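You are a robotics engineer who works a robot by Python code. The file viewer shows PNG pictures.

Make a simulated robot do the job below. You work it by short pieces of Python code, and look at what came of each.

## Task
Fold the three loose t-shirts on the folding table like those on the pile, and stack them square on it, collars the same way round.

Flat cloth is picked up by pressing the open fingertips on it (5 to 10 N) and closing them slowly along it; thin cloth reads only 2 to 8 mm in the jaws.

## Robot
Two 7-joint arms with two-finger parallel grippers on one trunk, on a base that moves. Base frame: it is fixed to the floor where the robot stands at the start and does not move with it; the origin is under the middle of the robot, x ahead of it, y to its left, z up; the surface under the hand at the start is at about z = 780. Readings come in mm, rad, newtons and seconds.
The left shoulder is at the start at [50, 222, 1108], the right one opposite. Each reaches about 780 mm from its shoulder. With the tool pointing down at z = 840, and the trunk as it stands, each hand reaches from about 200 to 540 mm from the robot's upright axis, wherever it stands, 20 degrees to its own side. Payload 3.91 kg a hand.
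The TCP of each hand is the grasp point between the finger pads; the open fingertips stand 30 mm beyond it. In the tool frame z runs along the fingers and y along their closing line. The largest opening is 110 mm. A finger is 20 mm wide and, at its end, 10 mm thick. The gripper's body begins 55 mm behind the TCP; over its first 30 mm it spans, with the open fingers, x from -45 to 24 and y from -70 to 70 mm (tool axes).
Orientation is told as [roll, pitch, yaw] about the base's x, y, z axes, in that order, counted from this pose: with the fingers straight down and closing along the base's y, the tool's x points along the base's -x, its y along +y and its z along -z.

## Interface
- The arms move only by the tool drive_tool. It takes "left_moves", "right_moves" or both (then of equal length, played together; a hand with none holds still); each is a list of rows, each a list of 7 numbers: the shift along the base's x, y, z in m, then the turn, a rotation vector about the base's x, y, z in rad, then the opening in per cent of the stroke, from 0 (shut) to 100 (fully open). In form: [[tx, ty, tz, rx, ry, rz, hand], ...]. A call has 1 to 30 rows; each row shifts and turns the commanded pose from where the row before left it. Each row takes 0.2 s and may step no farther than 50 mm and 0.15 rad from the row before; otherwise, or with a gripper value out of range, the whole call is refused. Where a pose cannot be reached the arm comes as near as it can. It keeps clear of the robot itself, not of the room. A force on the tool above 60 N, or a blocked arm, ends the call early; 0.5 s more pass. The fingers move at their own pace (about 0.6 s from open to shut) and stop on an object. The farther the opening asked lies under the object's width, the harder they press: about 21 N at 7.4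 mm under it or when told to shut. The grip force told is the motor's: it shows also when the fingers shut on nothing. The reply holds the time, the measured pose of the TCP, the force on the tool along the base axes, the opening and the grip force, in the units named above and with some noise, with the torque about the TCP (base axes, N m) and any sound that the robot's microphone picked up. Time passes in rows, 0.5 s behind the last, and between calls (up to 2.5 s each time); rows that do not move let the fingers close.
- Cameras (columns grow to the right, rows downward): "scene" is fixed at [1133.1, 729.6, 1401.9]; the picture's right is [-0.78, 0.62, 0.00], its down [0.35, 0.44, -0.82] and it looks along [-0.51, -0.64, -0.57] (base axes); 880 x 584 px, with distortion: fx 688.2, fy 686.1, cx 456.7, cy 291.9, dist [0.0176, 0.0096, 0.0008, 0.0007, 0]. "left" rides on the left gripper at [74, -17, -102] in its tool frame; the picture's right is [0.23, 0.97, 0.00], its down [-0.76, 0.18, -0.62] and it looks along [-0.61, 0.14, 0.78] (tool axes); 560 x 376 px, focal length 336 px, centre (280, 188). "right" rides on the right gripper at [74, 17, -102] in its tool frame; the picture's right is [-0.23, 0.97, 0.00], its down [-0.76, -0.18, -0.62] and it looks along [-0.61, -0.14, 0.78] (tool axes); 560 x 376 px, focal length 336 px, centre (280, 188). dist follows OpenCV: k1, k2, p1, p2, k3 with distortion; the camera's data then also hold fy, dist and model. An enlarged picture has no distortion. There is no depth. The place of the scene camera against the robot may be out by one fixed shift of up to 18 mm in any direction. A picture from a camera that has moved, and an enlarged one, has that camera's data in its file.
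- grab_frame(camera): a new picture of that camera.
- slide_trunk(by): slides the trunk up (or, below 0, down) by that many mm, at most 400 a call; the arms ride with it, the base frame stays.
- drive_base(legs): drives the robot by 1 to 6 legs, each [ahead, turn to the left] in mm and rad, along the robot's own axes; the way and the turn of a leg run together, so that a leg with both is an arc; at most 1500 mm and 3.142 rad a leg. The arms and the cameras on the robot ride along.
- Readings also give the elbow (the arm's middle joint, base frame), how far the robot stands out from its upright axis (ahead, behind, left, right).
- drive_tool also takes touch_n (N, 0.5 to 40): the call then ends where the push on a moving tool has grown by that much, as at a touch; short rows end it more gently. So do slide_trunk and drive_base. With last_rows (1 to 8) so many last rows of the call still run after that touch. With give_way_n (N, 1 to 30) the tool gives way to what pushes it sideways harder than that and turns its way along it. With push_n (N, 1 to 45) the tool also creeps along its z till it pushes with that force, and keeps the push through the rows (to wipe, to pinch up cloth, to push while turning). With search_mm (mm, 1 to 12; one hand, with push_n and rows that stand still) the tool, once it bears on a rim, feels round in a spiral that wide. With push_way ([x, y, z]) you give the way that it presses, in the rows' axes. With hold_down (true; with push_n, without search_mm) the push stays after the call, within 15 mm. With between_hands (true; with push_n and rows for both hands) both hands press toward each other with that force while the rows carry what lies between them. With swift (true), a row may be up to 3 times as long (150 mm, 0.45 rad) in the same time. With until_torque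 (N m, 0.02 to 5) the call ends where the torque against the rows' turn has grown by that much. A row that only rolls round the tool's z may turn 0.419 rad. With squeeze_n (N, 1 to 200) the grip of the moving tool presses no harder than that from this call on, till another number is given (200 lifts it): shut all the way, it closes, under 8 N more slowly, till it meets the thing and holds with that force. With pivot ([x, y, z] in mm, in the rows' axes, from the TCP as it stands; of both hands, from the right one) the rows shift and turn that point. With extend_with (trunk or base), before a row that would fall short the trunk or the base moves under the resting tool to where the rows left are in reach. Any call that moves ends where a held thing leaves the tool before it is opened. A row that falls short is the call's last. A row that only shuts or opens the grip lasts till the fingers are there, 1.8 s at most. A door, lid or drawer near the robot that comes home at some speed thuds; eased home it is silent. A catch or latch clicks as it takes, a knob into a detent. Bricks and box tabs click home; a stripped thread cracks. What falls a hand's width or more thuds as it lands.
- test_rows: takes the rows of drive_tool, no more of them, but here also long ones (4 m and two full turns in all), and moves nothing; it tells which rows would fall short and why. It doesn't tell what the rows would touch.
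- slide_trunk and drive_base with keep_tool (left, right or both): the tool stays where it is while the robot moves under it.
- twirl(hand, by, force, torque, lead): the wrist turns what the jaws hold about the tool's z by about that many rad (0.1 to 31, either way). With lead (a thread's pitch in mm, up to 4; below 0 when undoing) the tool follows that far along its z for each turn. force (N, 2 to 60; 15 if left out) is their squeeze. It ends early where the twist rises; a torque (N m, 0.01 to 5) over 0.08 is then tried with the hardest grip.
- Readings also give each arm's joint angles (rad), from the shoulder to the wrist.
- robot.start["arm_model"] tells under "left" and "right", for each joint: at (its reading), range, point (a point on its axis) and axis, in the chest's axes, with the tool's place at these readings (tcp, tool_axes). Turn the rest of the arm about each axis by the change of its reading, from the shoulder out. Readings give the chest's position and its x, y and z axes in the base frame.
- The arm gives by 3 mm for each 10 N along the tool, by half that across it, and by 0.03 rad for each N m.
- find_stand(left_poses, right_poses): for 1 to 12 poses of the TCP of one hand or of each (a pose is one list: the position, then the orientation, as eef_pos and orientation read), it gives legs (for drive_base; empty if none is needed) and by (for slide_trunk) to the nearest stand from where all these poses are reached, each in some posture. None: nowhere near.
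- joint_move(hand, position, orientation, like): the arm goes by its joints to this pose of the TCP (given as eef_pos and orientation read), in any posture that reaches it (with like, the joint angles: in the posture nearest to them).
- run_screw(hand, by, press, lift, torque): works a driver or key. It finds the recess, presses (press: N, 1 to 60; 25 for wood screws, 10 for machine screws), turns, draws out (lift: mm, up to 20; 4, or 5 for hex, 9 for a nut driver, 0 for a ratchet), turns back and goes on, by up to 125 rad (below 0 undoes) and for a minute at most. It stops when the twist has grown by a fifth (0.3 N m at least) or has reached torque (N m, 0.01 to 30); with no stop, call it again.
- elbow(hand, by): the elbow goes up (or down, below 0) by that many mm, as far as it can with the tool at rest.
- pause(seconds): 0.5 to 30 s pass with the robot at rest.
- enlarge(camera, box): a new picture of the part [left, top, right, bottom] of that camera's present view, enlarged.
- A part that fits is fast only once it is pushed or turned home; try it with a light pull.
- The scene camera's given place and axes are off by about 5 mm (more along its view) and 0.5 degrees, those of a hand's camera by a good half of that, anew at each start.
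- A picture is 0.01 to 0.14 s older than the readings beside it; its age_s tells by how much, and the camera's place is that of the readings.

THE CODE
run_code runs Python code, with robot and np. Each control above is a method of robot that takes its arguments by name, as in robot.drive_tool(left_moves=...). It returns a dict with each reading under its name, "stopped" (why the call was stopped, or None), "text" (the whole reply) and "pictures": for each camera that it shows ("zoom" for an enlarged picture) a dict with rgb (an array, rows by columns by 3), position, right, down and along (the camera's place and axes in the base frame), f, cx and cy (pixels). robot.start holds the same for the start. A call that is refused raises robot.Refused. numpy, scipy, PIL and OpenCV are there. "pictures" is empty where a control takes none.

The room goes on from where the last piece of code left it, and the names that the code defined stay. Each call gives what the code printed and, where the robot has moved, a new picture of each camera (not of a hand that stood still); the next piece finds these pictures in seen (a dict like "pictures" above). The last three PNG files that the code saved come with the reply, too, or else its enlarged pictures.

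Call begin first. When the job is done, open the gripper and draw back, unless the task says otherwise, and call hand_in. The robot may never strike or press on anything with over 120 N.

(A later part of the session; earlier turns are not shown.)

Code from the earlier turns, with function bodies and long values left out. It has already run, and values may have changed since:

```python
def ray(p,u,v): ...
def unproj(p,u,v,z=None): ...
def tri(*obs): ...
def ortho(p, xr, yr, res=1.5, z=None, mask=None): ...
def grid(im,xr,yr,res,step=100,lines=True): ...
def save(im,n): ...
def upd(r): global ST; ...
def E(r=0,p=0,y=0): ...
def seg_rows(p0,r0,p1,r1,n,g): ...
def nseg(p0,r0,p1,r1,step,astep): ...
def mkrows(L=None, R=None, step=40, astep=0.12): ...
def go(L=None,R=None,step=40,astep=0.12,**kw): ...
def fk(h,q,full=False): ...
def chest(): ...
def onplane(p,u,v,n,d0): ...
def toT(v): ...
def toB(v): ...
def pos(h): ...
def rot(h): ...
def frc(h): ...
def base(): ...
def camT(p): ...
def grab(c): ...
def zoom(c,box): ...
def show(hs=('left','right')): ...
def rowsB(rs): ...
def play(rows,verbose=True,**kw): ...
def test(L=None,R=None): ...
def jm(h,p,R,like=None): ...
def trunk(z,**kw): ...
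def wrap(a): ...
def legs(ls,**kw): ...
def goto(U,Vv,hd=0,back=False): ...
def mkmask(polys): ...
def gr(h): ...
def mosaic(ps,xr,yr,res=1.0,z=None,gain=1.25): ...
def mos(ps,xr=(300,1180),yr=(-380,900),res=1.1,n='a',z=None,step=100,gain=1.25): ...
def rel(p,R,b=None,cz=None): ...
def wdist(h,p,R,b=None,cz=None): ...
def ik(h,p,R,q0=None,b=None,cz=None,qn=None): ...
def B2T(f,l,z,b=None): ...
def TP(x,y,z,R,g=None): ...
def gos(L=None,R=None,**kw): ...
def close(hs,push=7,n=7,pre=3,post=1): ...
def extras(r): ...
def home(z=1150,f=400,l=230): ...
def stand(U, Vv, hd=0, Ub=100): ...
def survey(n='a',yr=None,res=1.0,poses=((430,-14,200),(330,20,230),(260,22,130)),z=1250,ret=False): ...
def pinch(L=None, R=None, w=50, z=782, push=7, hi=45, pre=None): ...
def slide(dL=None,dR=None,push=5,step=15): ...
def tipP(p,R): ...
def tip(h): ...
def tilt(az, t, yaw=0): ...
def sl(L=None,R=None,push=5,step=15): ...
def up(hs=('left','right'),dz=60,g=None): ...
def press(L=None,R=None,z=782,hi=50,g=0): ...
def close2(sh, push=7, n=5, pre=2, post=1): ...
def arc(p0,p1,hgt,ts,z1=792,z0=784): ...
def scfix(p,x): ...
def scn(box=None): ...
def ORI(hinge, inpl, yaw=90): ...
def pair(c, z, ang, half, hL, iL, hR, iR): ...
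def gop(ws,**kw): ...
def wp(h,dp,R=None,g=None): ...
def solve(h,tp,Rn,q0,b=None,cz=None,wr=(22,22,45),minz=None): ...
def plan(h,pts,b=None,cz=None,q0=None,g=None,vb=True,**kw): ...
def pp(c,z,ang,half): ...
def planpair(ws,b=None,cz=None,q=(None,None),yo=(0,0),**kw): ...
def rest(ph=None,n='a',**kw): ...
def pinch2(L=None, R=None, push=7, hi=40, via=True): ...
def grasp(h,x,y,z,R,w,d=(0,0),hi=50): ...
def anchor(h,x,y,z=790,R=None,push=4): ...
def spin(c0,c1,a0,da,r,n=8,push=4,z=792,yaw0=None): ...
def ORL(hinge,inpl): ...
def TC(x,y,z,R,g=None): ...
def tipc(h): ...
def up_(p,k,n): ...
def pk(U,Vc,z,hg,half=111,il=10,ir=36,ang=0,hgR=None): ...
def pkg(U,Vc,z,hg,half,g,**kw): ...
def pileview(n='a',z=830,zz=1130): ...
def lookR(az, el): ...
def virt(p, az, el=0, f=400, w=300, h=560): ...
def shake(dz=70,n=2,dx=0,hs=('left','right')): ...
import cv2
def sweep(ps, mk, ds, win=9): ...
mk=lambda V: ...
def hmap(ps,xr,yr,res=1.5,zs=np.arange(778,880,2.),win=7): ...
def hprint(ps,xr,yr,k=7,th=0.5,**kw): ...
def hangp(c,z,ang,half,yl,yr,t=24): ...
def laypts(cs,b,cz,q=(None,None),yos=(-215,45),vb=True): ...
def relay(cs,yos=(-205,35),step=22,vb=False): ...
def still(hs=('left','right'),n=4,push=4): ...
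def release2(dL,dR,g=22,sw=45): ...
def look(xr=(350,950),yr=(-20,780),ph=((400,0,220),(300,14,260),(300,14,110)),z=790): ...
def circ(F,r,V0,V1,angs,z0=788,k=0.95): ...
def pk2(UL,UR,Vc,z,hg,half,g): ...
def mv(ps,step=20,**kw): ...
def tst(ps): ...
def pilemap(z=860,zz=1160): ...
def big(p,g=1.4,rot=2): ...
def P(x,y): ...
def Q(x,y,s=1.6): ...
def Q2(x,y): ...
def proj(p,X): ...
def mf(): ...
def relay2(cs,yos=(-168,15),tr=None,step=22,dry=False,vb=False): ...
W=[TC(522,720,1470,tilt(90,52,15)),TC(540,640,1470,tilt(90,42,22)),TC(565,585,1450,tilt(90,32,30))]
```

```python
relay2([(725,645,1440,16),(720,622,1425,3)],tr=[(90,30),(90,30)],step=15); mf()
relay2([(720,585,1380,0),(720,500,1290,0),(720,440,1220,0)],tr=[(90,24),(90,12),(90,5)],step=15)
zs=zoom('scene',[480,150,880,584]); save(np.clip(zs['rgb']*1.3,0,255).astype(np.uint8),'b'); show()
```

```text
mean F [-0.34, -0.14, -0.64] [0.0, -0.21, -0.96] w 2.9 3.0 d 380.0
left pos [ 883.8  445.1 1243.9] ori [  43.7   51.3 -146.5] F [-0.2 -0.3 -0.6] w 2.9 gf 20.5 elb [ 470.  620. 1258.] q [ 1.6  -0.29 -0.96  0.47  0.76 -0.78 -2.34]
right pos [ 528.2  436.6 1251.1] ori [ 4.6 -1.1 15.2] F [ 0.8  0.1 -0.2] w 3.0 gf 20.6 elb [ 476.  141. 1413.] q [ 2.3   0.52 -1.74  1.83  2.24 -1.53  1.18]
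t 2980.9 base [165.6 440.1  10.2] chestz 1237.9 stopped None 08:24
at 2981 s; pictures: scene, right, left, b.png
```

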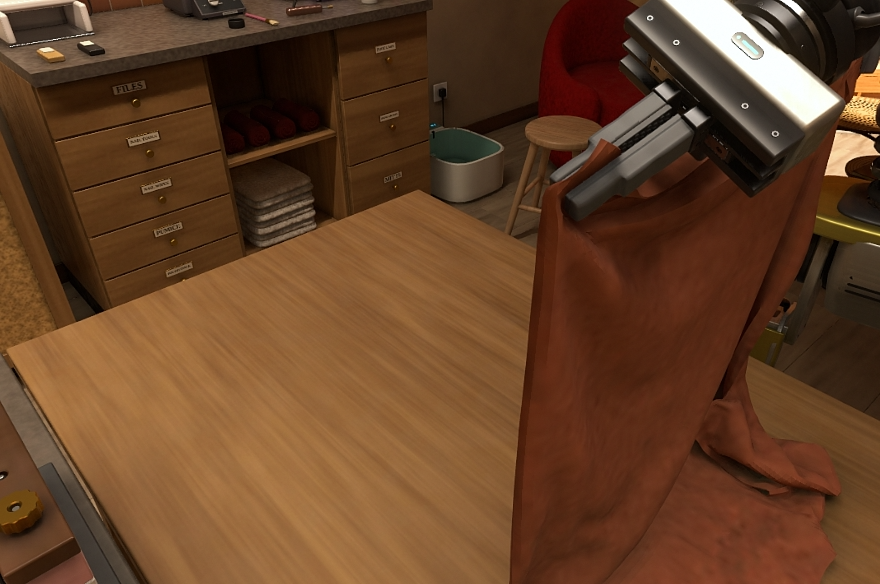

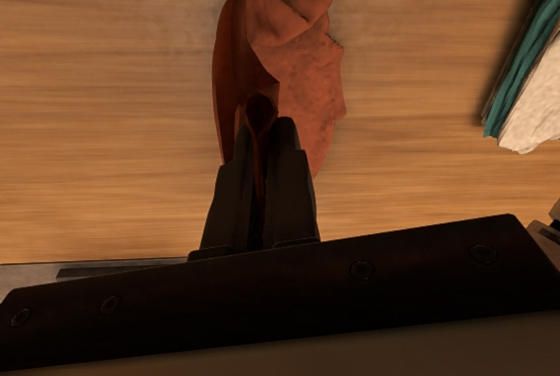

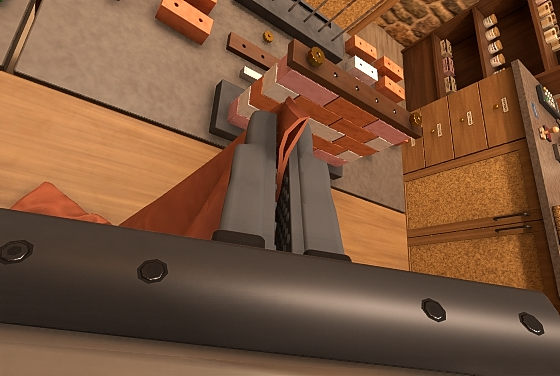

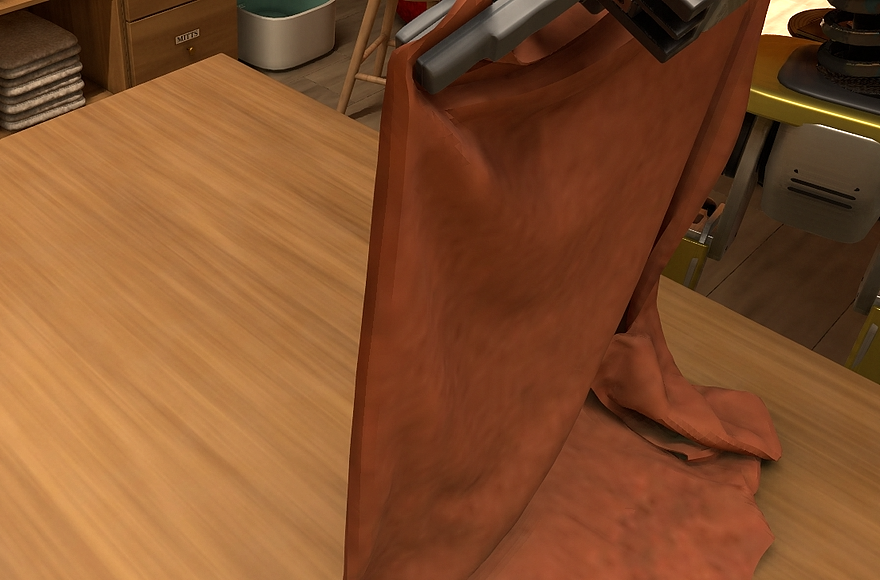

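```python
legs([[0,-22]],keep_tool='both'); print(base(),tipc('left'),tipc('right'))
relay2([(720,385,1160,0)],yos=(-175,20),tr=[(80,12)],step=15)
legs([[-42,0],[0,-13],[-28,0]],keep_tool='both'); print(base(),tipc('left'),tipc('right'))
relay2([(720,330,1100,0)],yos=(-185,25),tr=[(70,18)],step=15)
legs([[0,-20]],keep_tool='both'); print(base(),tipc('left'),tipc('right')); mf(); show()
```

```text
[164.68 445.71 -11.75] [ 909.33  441.2  1230.24] [ 528.63  440.18 1221.21]
  > cut short: leg 1
[135.75 451.69 -11.58] [ 911.15  384.53 1169.01] [ 529.9   385.18 1161.64]
[133.32 446.06 -31.34] [ 910.5   330.27 1108.32] [ 530.05  329.39 1105.59]
mean F [-0.16, 0.2, -0.49] [0.05, 0.01, -0.57] w 2.9 3.0 d 380.0
left pos [ 888.2  341.1 1125.1] ori [  27.6   50.6 -171.8] F [-0.1 -0.1  0.9] w 2.9 gf 21.1 elb [ 584.  640. 1174.] q [ 1.28  0.7  -1.06  1.26  0.69 -0.99 -2.1 ]
right pos [ 526.9  320.5 1134.2] ori [ 13.1 -12.5  23. ] F [ 0.6  0.4 -0.4] w 3.0 gf 21.0 elb [ 295.   70. 1316.] q [ 1.86  0.12 -1.66  1.5   1.99 -1.26  0.36]
t 2997.0 base [133.3 446.2 -31.3] chestz 1233.5 stopped None 08:26
at 2997 s; pictures: scene, right, left
```

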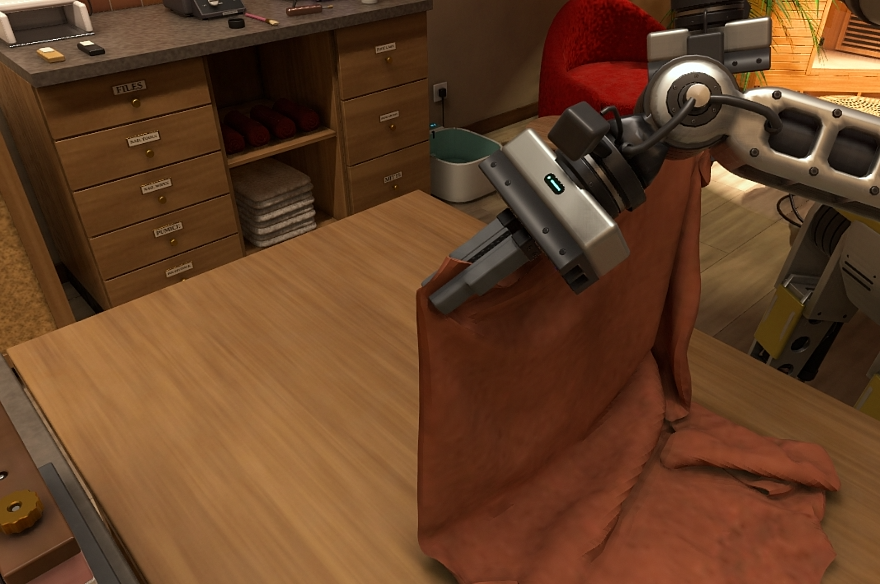

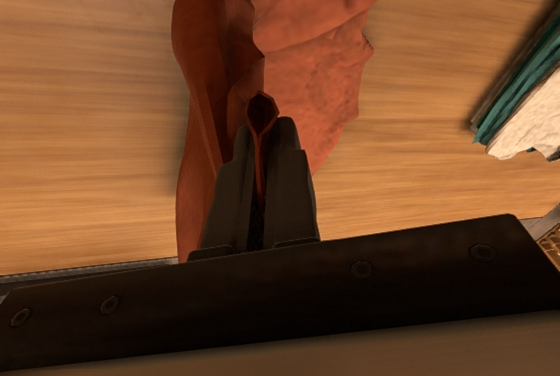

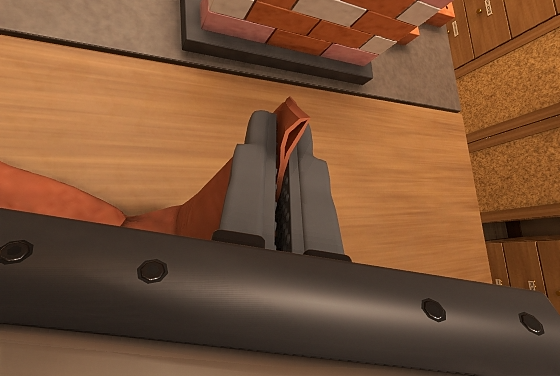

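```python
legs([[-36,0]],keep_tool='both'); print(base())
relay2([(718,255,1085,0)],yos=(-190,25),tr=[(55,14)],step=15)
if base()[0]<112: legs([[0,-14]],keep_tool='both')
print(base())
relay2([(714,190,1020,0)],yos=(-200,25),tr=[(40,22)],step=15)
trunk(1080,keep_tool='both')
if base()[0]<112: legs([[0,-14]],keep_tool='both')
print(base()); mf(); show()
```

```text
[102.5  468.33 -31.92]
[103.95 467.52 -45.55]
[105.04 464.73 -59.42]
mean F [-0.67, -0.25, -0.12] [0.73, 0.11, -0.59] w 2.9 3.0 d 381.0
left pos [ 885.8  202.7 1046.4] ori [ 15.1  48.4 166.8] F [-0.8 -0.  -0.5] w 2.9 gf 21.0 elb [ 616.  508. 1065.] q [ 1.41  1.   -0.96  1.11  0.86 -1.17 -2.42]
right pos [ 515.6  183.6 1052.8] ori [  6.1 -21.1  23.7] F [ 0.7  0.1 -1.4] w 3.0 gf 21.1 elb [ 180.  159. 1162.] q [ 1.86 -0.4  -1.45  0.6   1.97 -1.5  -0.42]
t 3012.7 base [105.  464.7 -59.4] chestz 1081.8 stopped None 08:29
at 3013 s; pictures: scene, right, left
```

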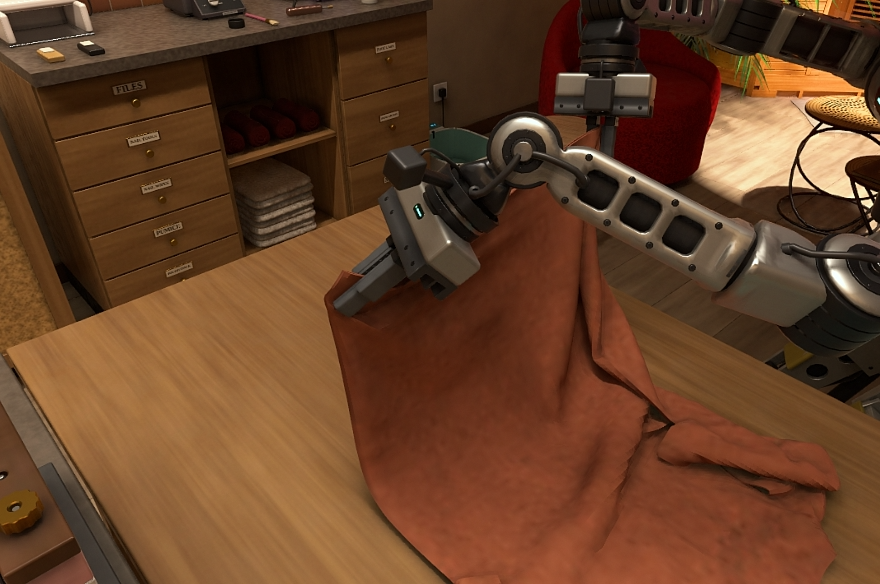

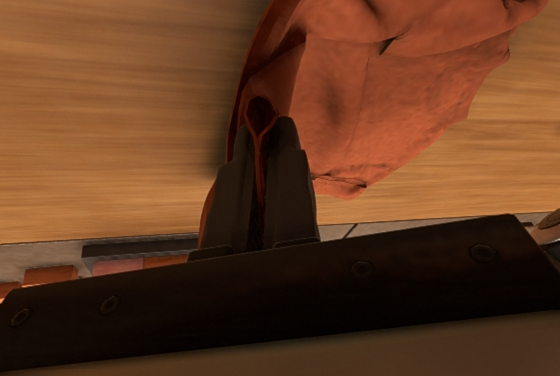

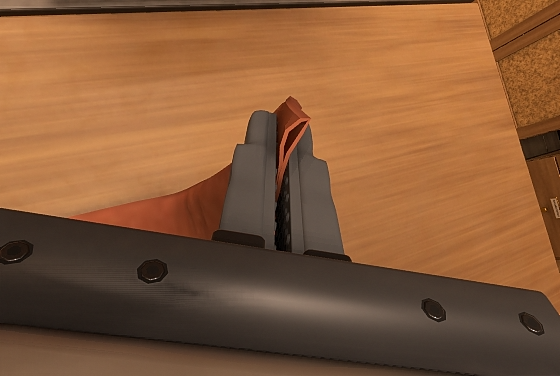

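```python
trunk(1040,keep_tool='both')
cs=[(706,105,935,0),(696,40,870,0),(690,15,842,0)]; tr=[(20,25),(5,28),(0,30)]
if relay2(cs,yos=(-212,20),tr=tr,dry=True,vb=True):
    relay2(cs,yos=(-212,20),tr=tr,step=15); mf(); show()
```

```text
> right hand out of reach, approached as far as the arm can: row 1
  left [896. 105. 935.] err 0 dev [ 0.  0. -0.] q [ 1.6  0.8 -1.7  0.8  1.2 -0.8 -2.5]
  left [886.  40. 870.] err 0 dev [0. 0. 0.] q [ 1.5  0.6 -1.7  0.5  1.2 -0.5 -2.4]
  left [880.  15. 842.] err 0 dev [-2.  9.  0.] q [ 1.3  0.5 -1.7  0.5  0.7 -0.3 -1.9]
  right [516. 105. 935.] err 0 dev [-0.  0. -0.] q [ 1.8 -0.1 -1.7  1.2  1.6 -1.1 -0. ]
  right [506.  40. 870.] err 0 dev [-0.  0.  0.] q [ 1.6 -0.  -1.7  1.2  1.3 -1.  -0.1]
  right [500.  15. 842.] err 0 dev [-0.  0.  0.] q [ 1.6  0.  -1.7  1.1  1.2 -1.  -0.1]
  test: every row is in reach
mean F [-2.38, -0.32, 0.27] [2.56, 0.53, -0.56] w 2.8 3.0 d 379.0
left pos [859.7  32.5 863. ] ori [ 22.7  63.6 162.3] F [-1.4  0.1  0.1] w 2.8 gf 21.1 elb [554. 380. 980.] q [ 1.22  0.48 -1.02  0.47  0.52 -0.37 -2.31]
right pos [485.3  15.1 873.2] ori [-11.2 -28.2  23.1] F [ 2.9 -0.5 -1.6] w 3.0 gf 21.2 elb [ 110.   66. 1082.] q [ 1.63 -0.02 -1.83  0.92  1.86 -0.88 -0.51]
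t 3019.8 base [105.  464.7 -59.4] chestz 1066.9 stopped None 08:30
at 3020 s; pictures: scene, right, left
```

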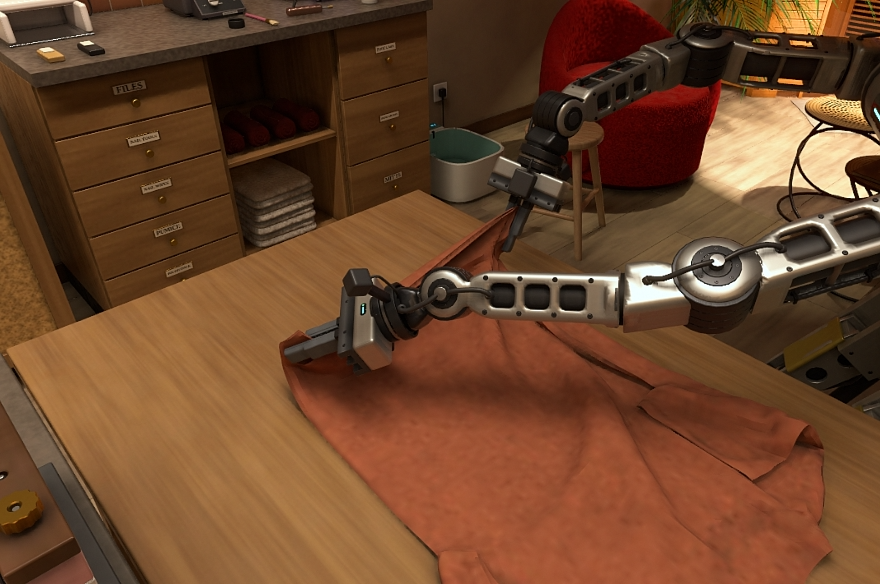

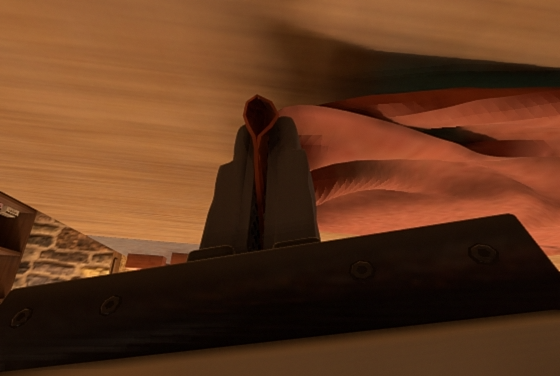

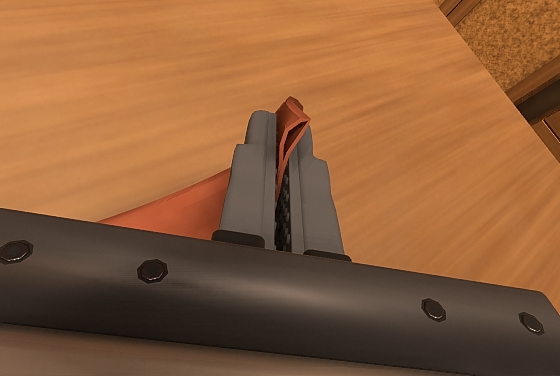

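```python
gos(L=[wp('left',[-6,0,-16])],R=[wp('right',[4,0,-38])],step=12)
gos(L=[wp('left',[0,0,0],None,35),wp('left',[-4,-4,35],None,45),wp('left',[-30,20,130],None,60)],R=[wp('right',[0,-8,0],None,35),wp('right',[-10,-35,25],None,45),wp('right',[-20,-30,130],None,60)],step=15)
zs=zoom('scene',[240,180,880,584]); save(np.clip(zs['rgb']*1.3,0,255).astype(np.uint8),'b'); show()
```

```text
left pos [825.9  54.4 977.8] ori [ 22.6  63.7 162.2] F [ 0.3 -0.1 -0.6] w 65.6 gf 0.0 elb [ 593.  436. 1005.] q [ 1.25  0.73 -0.98  1.06  0.49 -0.79 -2.21]
right pos [469.4 -16.1 964.8] ori [-11.3 -28.2  23. ] F [ 0.5 -0.2 -0.2] w 65.5 gf 0.1 elb [  96.   64. 1118.] q [ 1.73  0.03 -1.69  0.87  1.88 -1.08 -0.59]
t 3023.9 base [105.  464.7 -59.4] chestz 1073.0 stopped None 08:31
at 3024 s; pictures: scene, right, left, b.png
```

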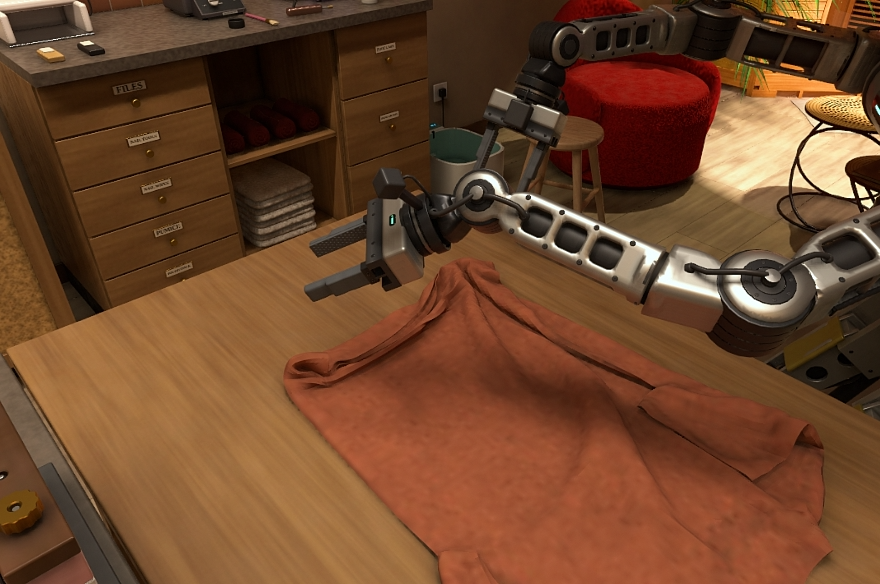

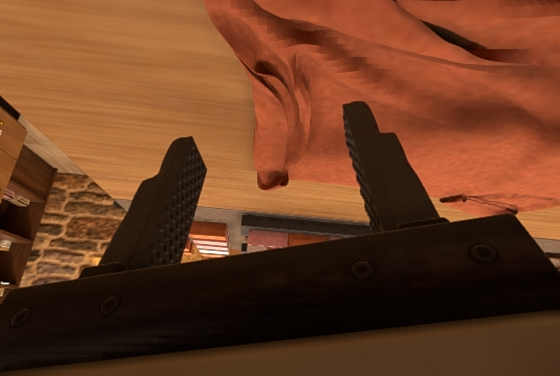

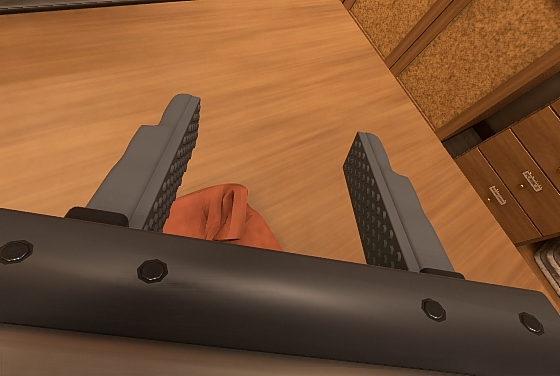

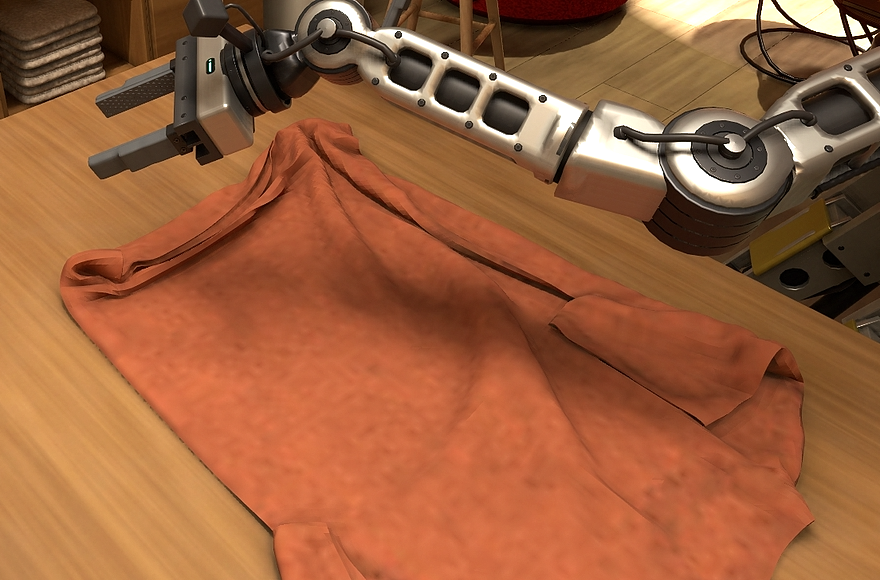

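```python
trunk(1220)
gos(L=[TP(680,260,1100,tilt(-40,25,-175),100),TP(600,330,1120,tilt(-40,5,-120),100),(B2T(380,240,1150),E(0,0,-60),100)],R=[TP(380,60,1110,tilt(0,10,-10),100),TP(250,30,1120,tilt(0,5,-40),100),(B2T(380,-230,1150),E(0,0,-60),100)],step=50,astep=0.15)
r=upd(robot.elbow(hand='left',by=200))
home(1170,f=330)
stand(195,270,0); show()
ps=look(xr=(350,1100),yr=(-120,720),ph=((450,-12,220),(400,5,220),(300,14,260),(300,14,110)),z=786)
```

```text
base [195.6 275.1  -0.3]
left pos [ 531.   499.1 1168.5] ori [-0.2  0.2 -0.2] F [-0.3  0.6 -0.5] w 109.4 gf 0.0 elb [ 345.  715. 1384.] q [ 2.7   0.91 -2.38  2.14  2.19 -1.43  0.92]
right pos [ 528.    39.6 1171. ] ori [-0.1  0.1 -0.6] F [-0.6  0.2  0.4] w 109.6 gf 0.0 elb [ 362. -200. 1334.] q [ 2.38  1.03 -1.98  2.14  2.07 -1.62  1.04]
t 3042.8 base [195.6 275.1  -0.3] chestz 1220.3 stopped None 08:31
Traceback (most recent call last):
  File "code16", line 25, in mos
    im=mosaic(ps,xr,yr,res,z,gain); save(grid(im,xr,yr,res,step),n); return im
  File "code16", line 14, in mosaic
    im,ok=ortho(p,xr,yr,res,z,m)
          ~~~~~^^^^^^^^^^^^^^^^^
  File "code2", line 31, in ortho
    X,Y=np.meshgrid(xs,ys,indexing='ij'); q=proj(p,np.stack([X,Y,np.full_like(X,z)],-1))
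                                            ~~~~^^^^^^^^^^^^^^^^^^^^^^^^^^^^^^^^^^^^^^^^
  File "code311", line 4, in proj
    d=np.array(X,float)-p['position']; z=d@p['along']; return (round(p['cx']+p['f']*(d@p['right'])/z,1),round(p['cy']+p['f']*(d@p['down'])/z,1))
                                                               ~~~~~^^^^^^^^^^^^^^^^^^^^^^^^^^^^^^^^^^^
TypeError: type numpy.ndarray doesn't define __round__ method
at 3050 s; pictures: scene, right, left
```

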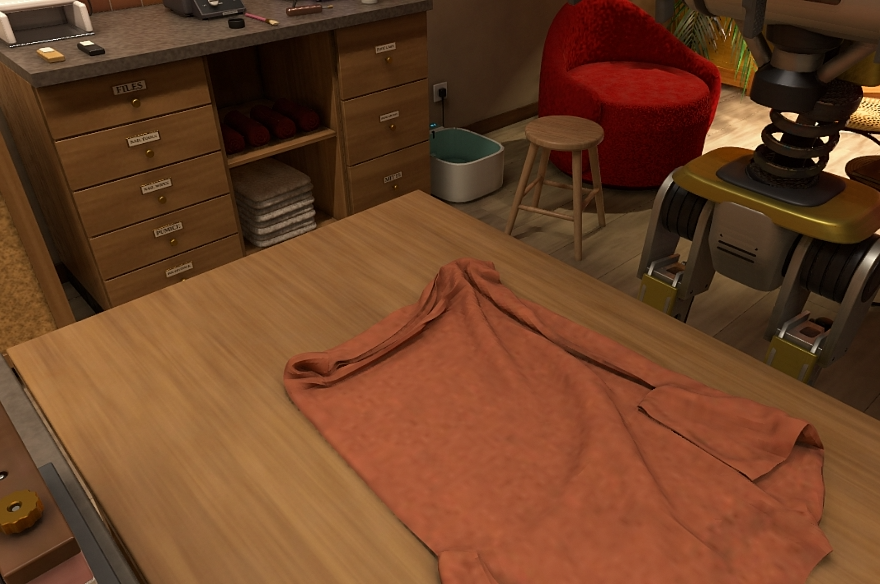

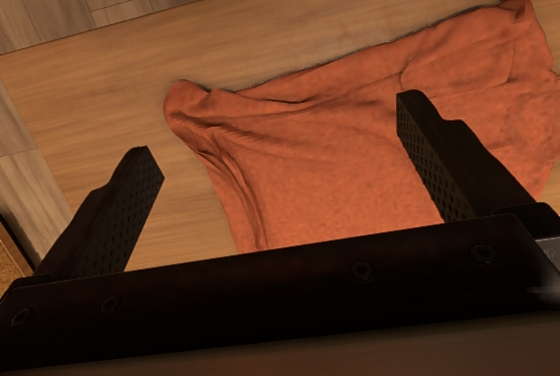

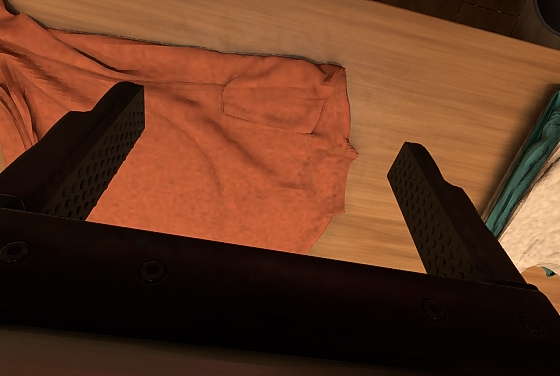

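```python
import linecache,re
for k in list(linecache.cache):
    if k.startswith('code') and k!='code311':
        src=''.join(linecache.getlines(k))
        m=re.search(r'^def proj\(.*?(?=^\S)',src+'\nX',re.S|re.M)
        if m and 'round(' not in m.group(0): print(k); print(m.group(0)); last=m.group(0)
exec(last)
ps=look(xr=(350,1100),yr=(-120,720),ph=((450,-12,220),(400,5,220),(300,14,260),(300,14,110)),z=786)
```

```text
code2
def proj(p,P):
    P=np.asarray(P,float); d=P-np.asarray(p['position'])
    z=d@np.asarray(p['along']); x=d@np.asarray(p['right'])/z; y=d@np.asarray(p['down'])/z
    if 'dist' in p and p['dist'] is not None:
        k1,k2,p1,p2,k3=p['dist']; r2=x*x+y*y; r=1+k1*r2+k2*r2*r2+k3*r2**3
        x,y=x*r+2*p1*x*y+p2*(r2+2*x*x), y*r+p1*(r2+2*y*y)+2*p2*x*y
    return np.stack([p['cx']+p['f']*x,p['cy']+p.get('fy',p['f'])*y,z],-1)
at 3058 s; pictures: scene, left, a.png
```

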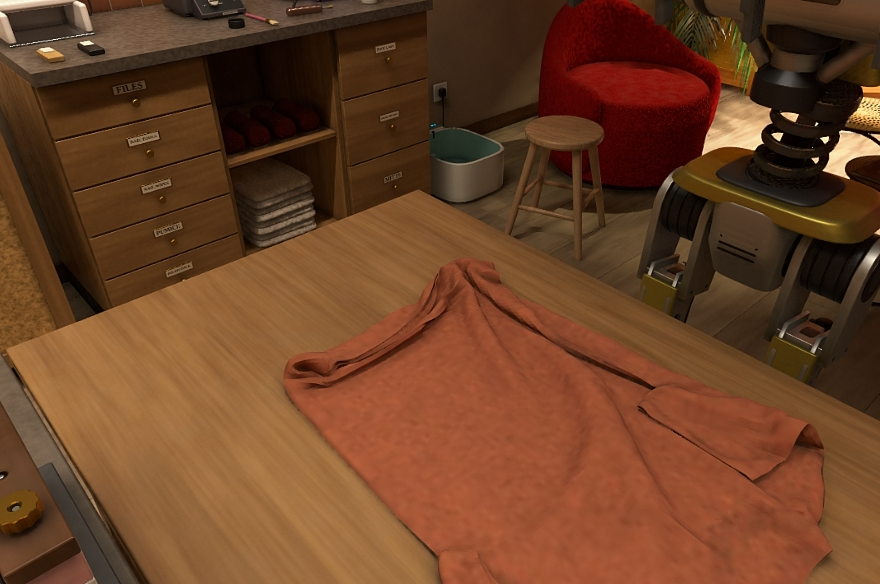

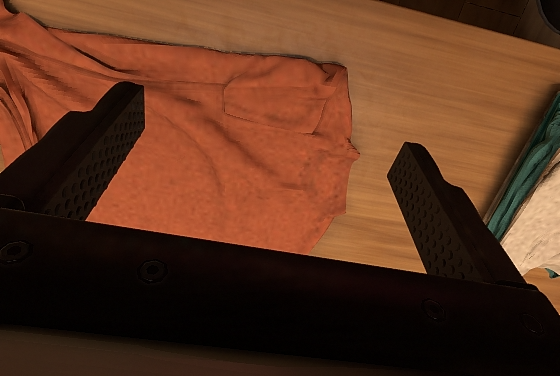

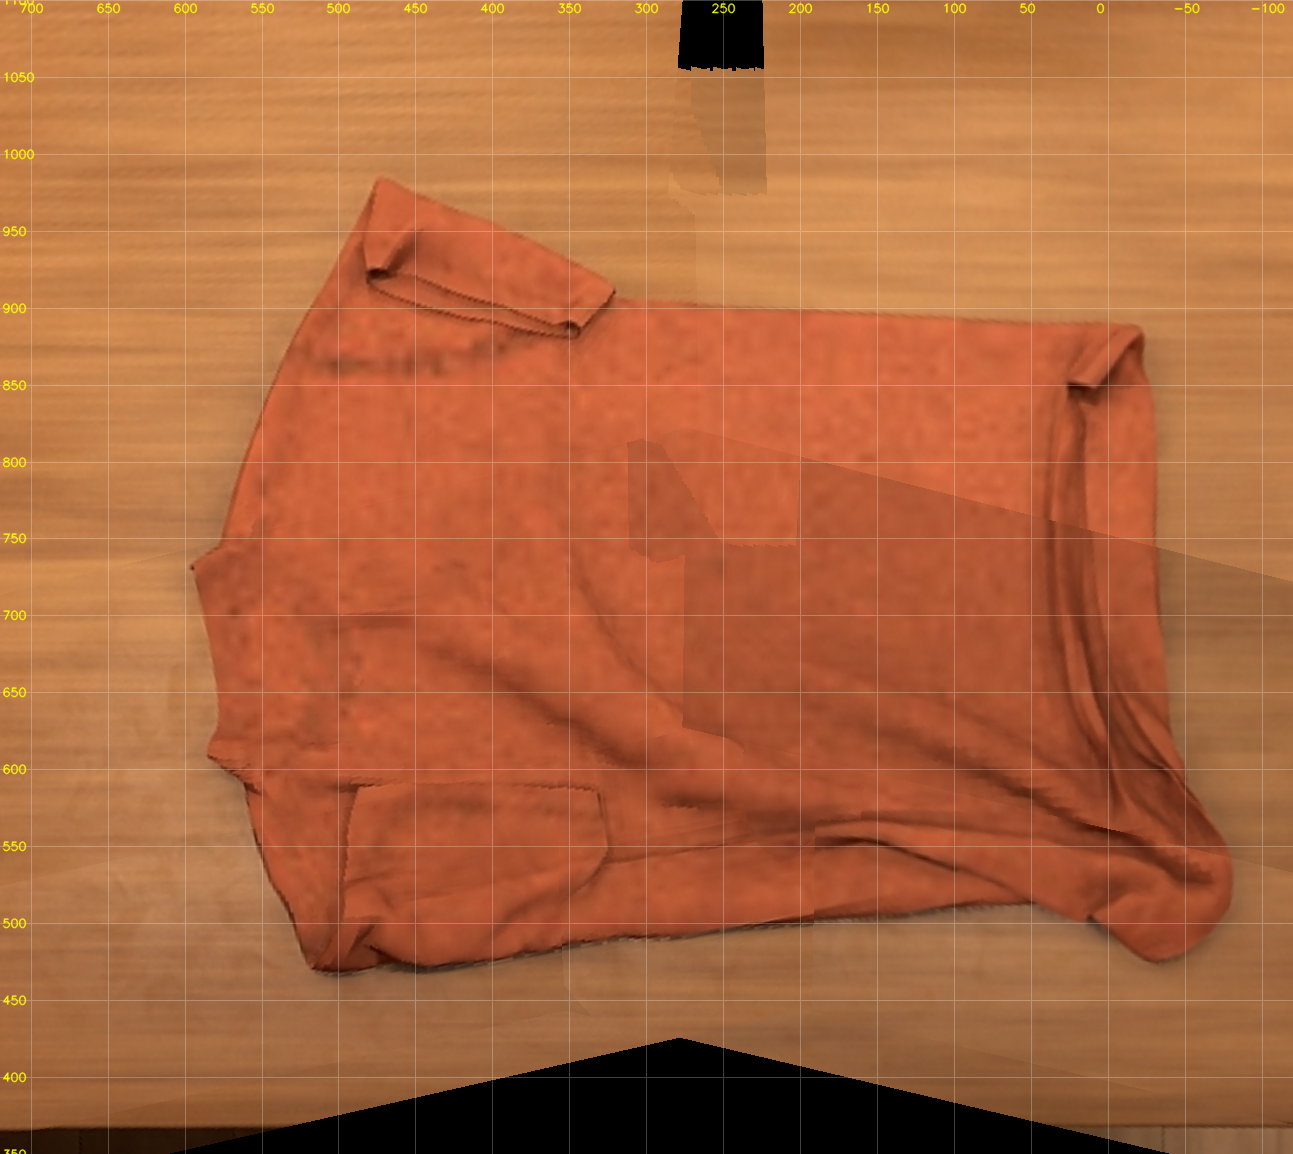

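```python
trunk(1120)
gos(R=[(np.array([470,-10,930.]),E(0,4,0),100)],L=[(B2T(330,260,1100),E(0,0,0),100)]); a=gr('right')
gos(R=[(np.array([470,-70,930.]),E(0,4,0),100)]); b=gr('right')
mos([a,b],xr=(440,660),yr=(-120,120),res=0.25,z=795,step=20,gain=1.3)
z1=zoom('scene',[400,240,530,340]); z2=zoom('scene',[265,320,375,410])
save(np.vstack([np.clip(z1['rgb'][60:520]*1.4,0,255),np.clip(z2['rgb'][100:500]*1.4,0,255)]).astype(np.uint8),'b')
gos(R=[(np.array([540,-190,880.]),tilt(90,25,90),100)]); c=gr('right'); save(cv2.resize(big(c,1.4),None,fx=2,fy=2,interpolation=cv2.INTER_CUBIC),'c')
```

```text
at 3066 s; pictures: scene, right, left, a.png, b.png, c.png
```

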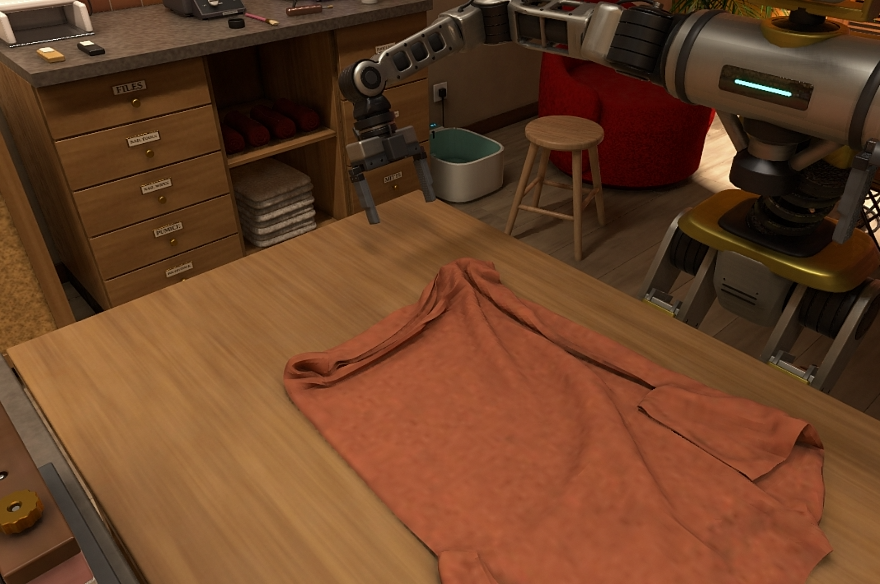

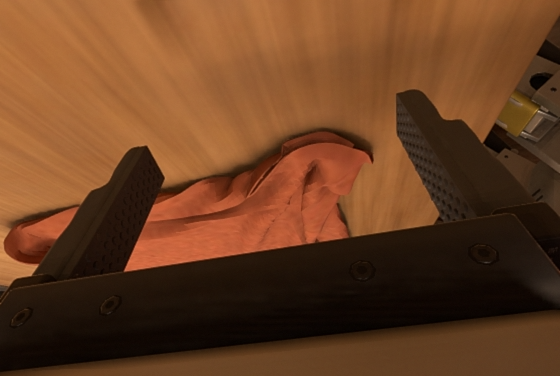

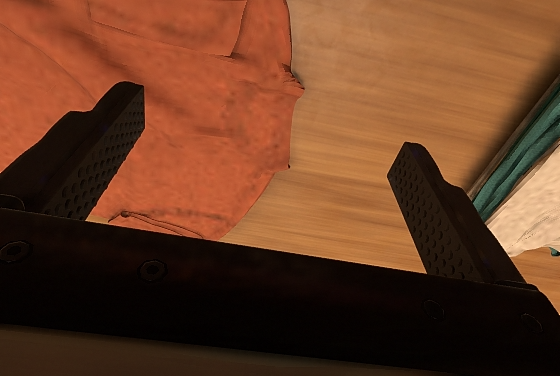

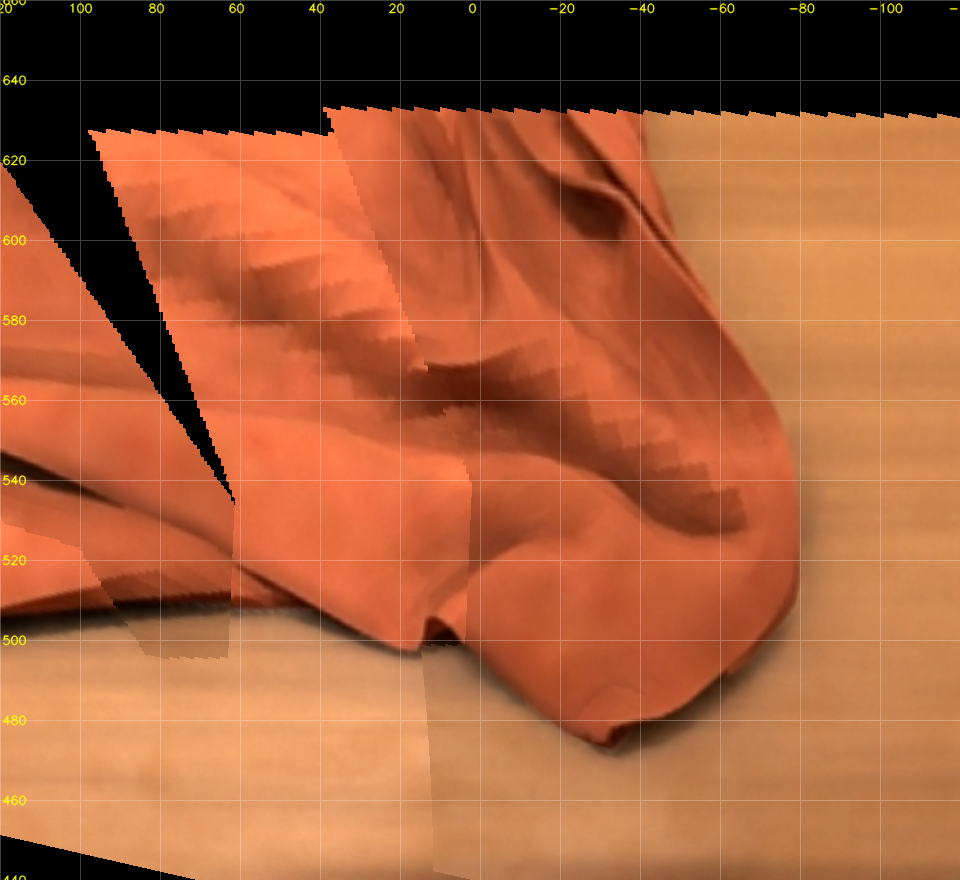

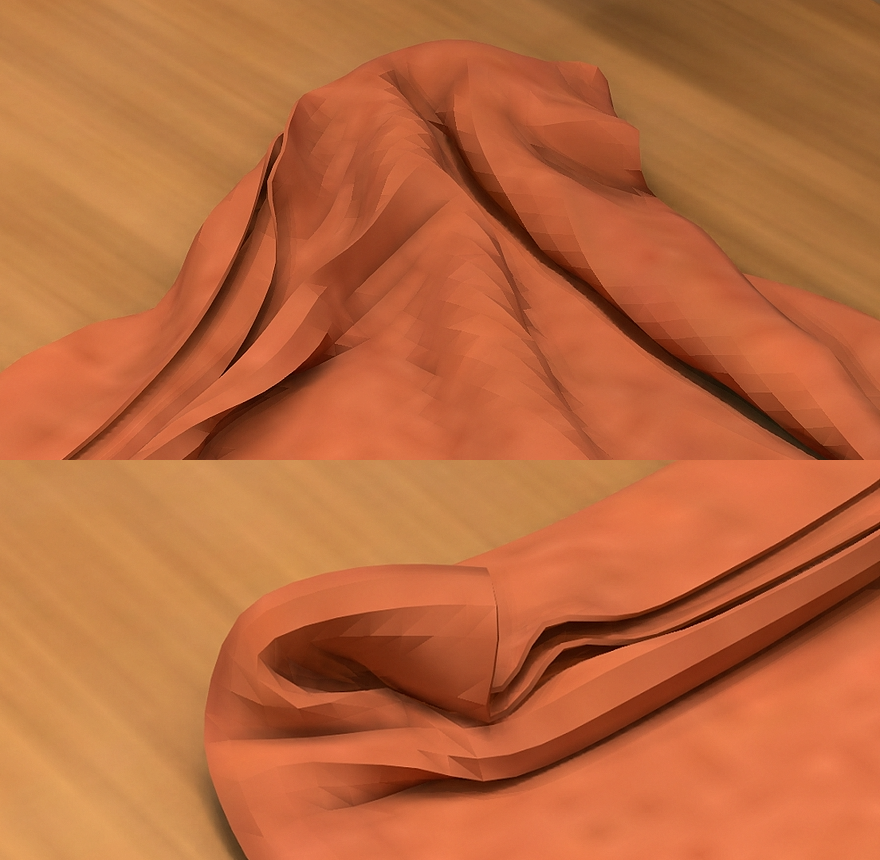

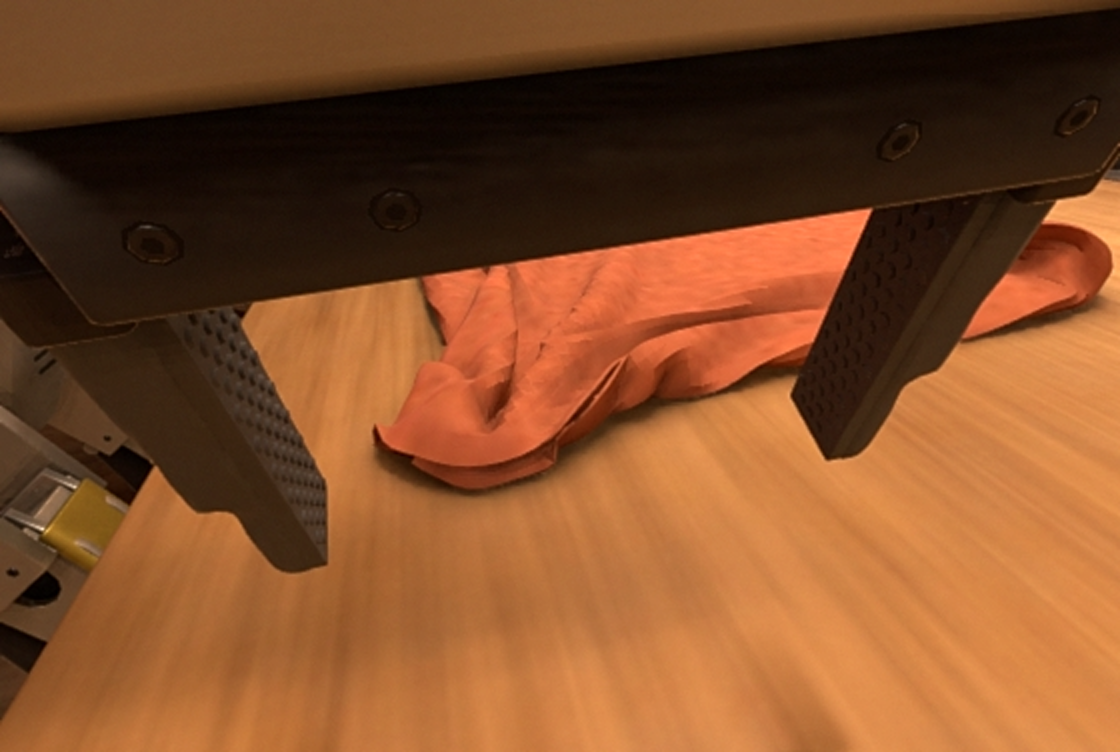

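```python
import inspect
show()
```

```text
left pos [ 526.9  533.6 1100.9] ori [-0.1  0.2 -0.2] F [-0.9 -0.4  1.1] w 109.4 gf 0.0 elb [ 339.  748. 1244.] q [ 2.6   1.08 -2.14  2.08  2.13 -1.69  0.9 ]
right pos [ 540.5 -190.7  879.8] ori [ -0.1 -25.   89.8] F [0.1 0.7 0.7] w 109.6 gf 0.0 elb [ 260. -250. 1115.] q [ 1.97  1.58 -2.19  1.58  2.01 -1.37 -1.66]
t 3065.7 base [196.1 275.1  -0.3] chestz 1119.1 stopped None 08:34
at 3066 s; pictures: none, as the robot has not moved
```

```python
ps=look(xr=(350,1100),yr=(-120,720),ph=((450,-12,220),(400,5,220),(300,14,260),(300,14,110)),z=786); show()
```

```text
left pos [ 497.   383.3 1250.9] ori [ 0.1 14.1 -0.1] F [-0.  -0.2  0.4] w 109.4 gf 0.1 elb [ 410.  637. 1446.] q [ 2.51  0.57 -2.    1.91  2.56 -1.6   1.13]
right pos [ 494.9  162.4 1251.4] ori [-0.4 14.3 -0.6] F [0.  0.4 0.6] w 109.6 gf 0.1 elb [ 435. -103. 1415.] q [ 2.34  0.59 -1.78  1.9   2.47 -1.68  1.26]
t 3076.2 base [196.1 275.1  -0.3] chestz 1239.1 stopped None 08:35
at 3076 s; pictures: scene, right, left, a.png
```

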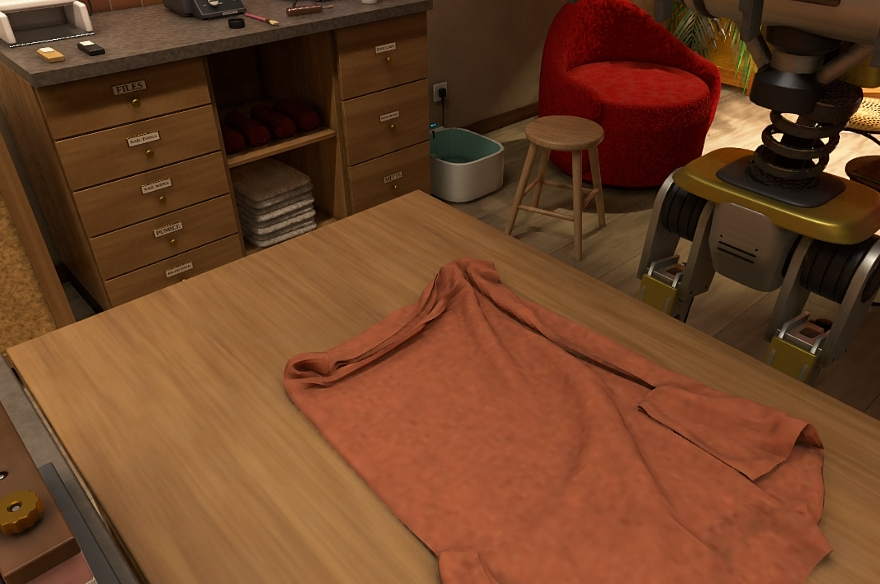

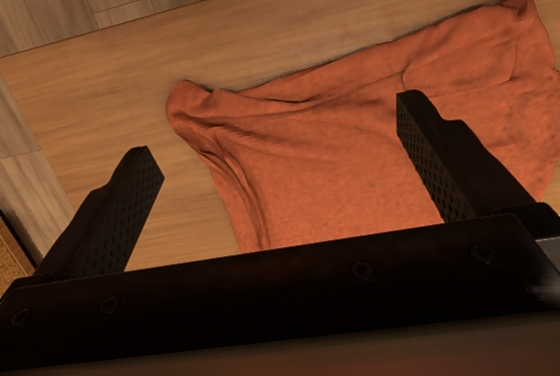

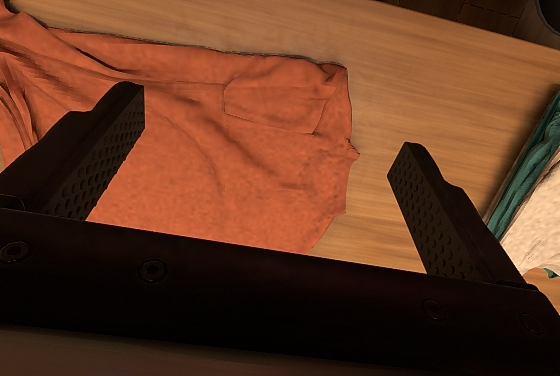

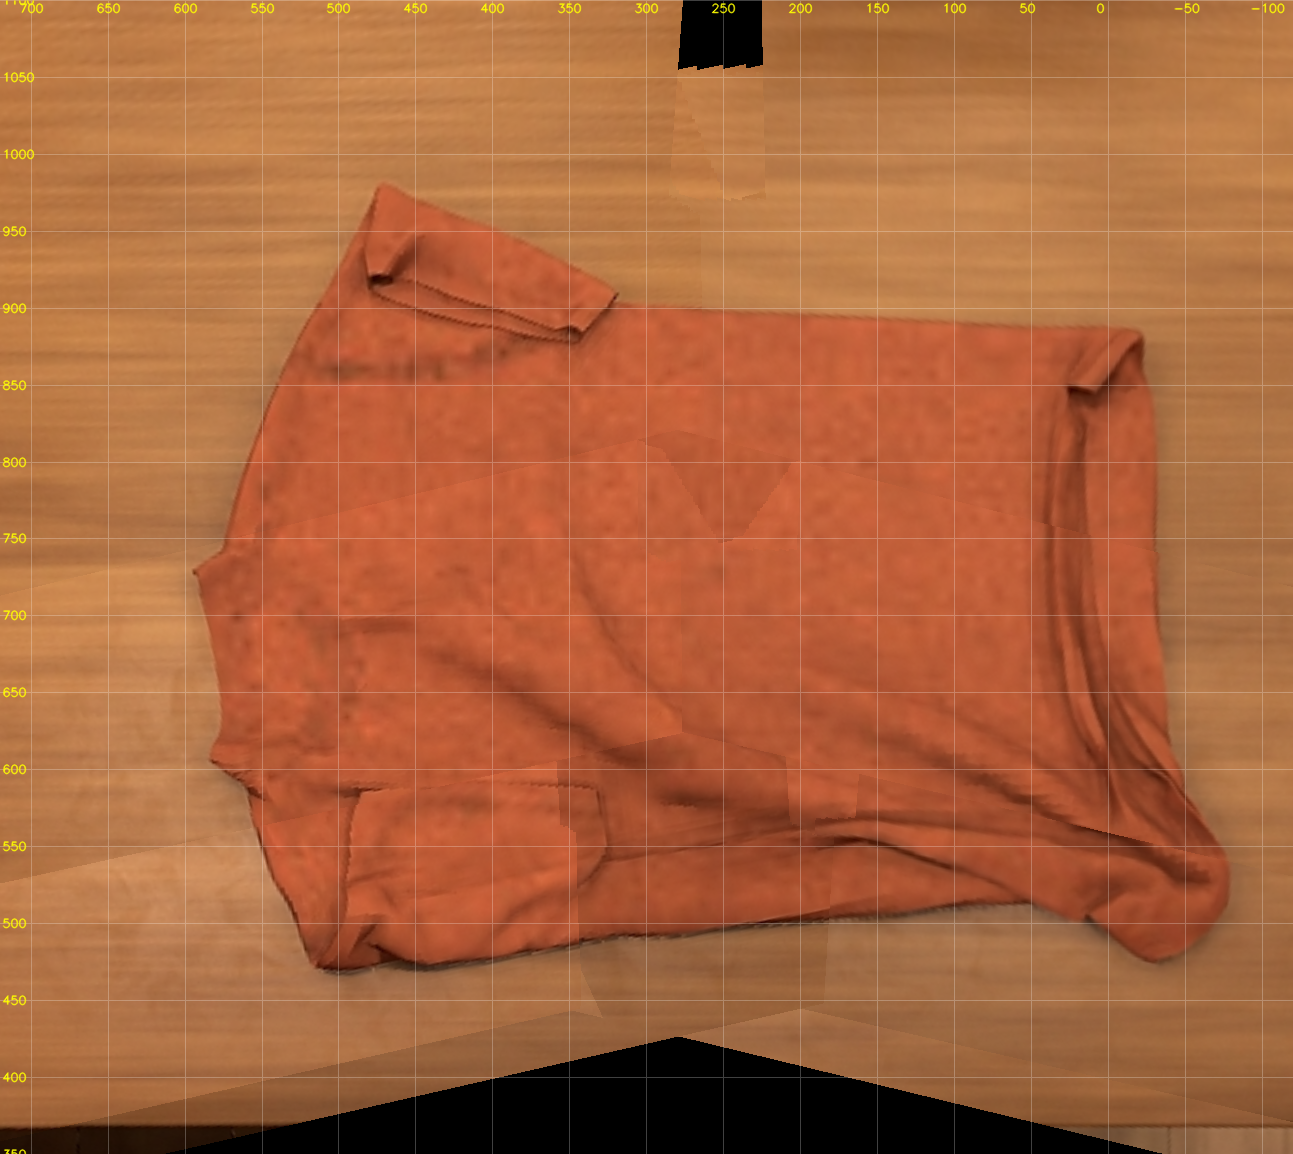

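```python
p1=zoom('scene',[400,245,560,351]); save(p1['rgb'],'a')
p2=zoom('scene',[270,300,450,420]); save(p2['rgb'],'b')
```

```text
at 3076 s; pictures: a.png, b.png
```

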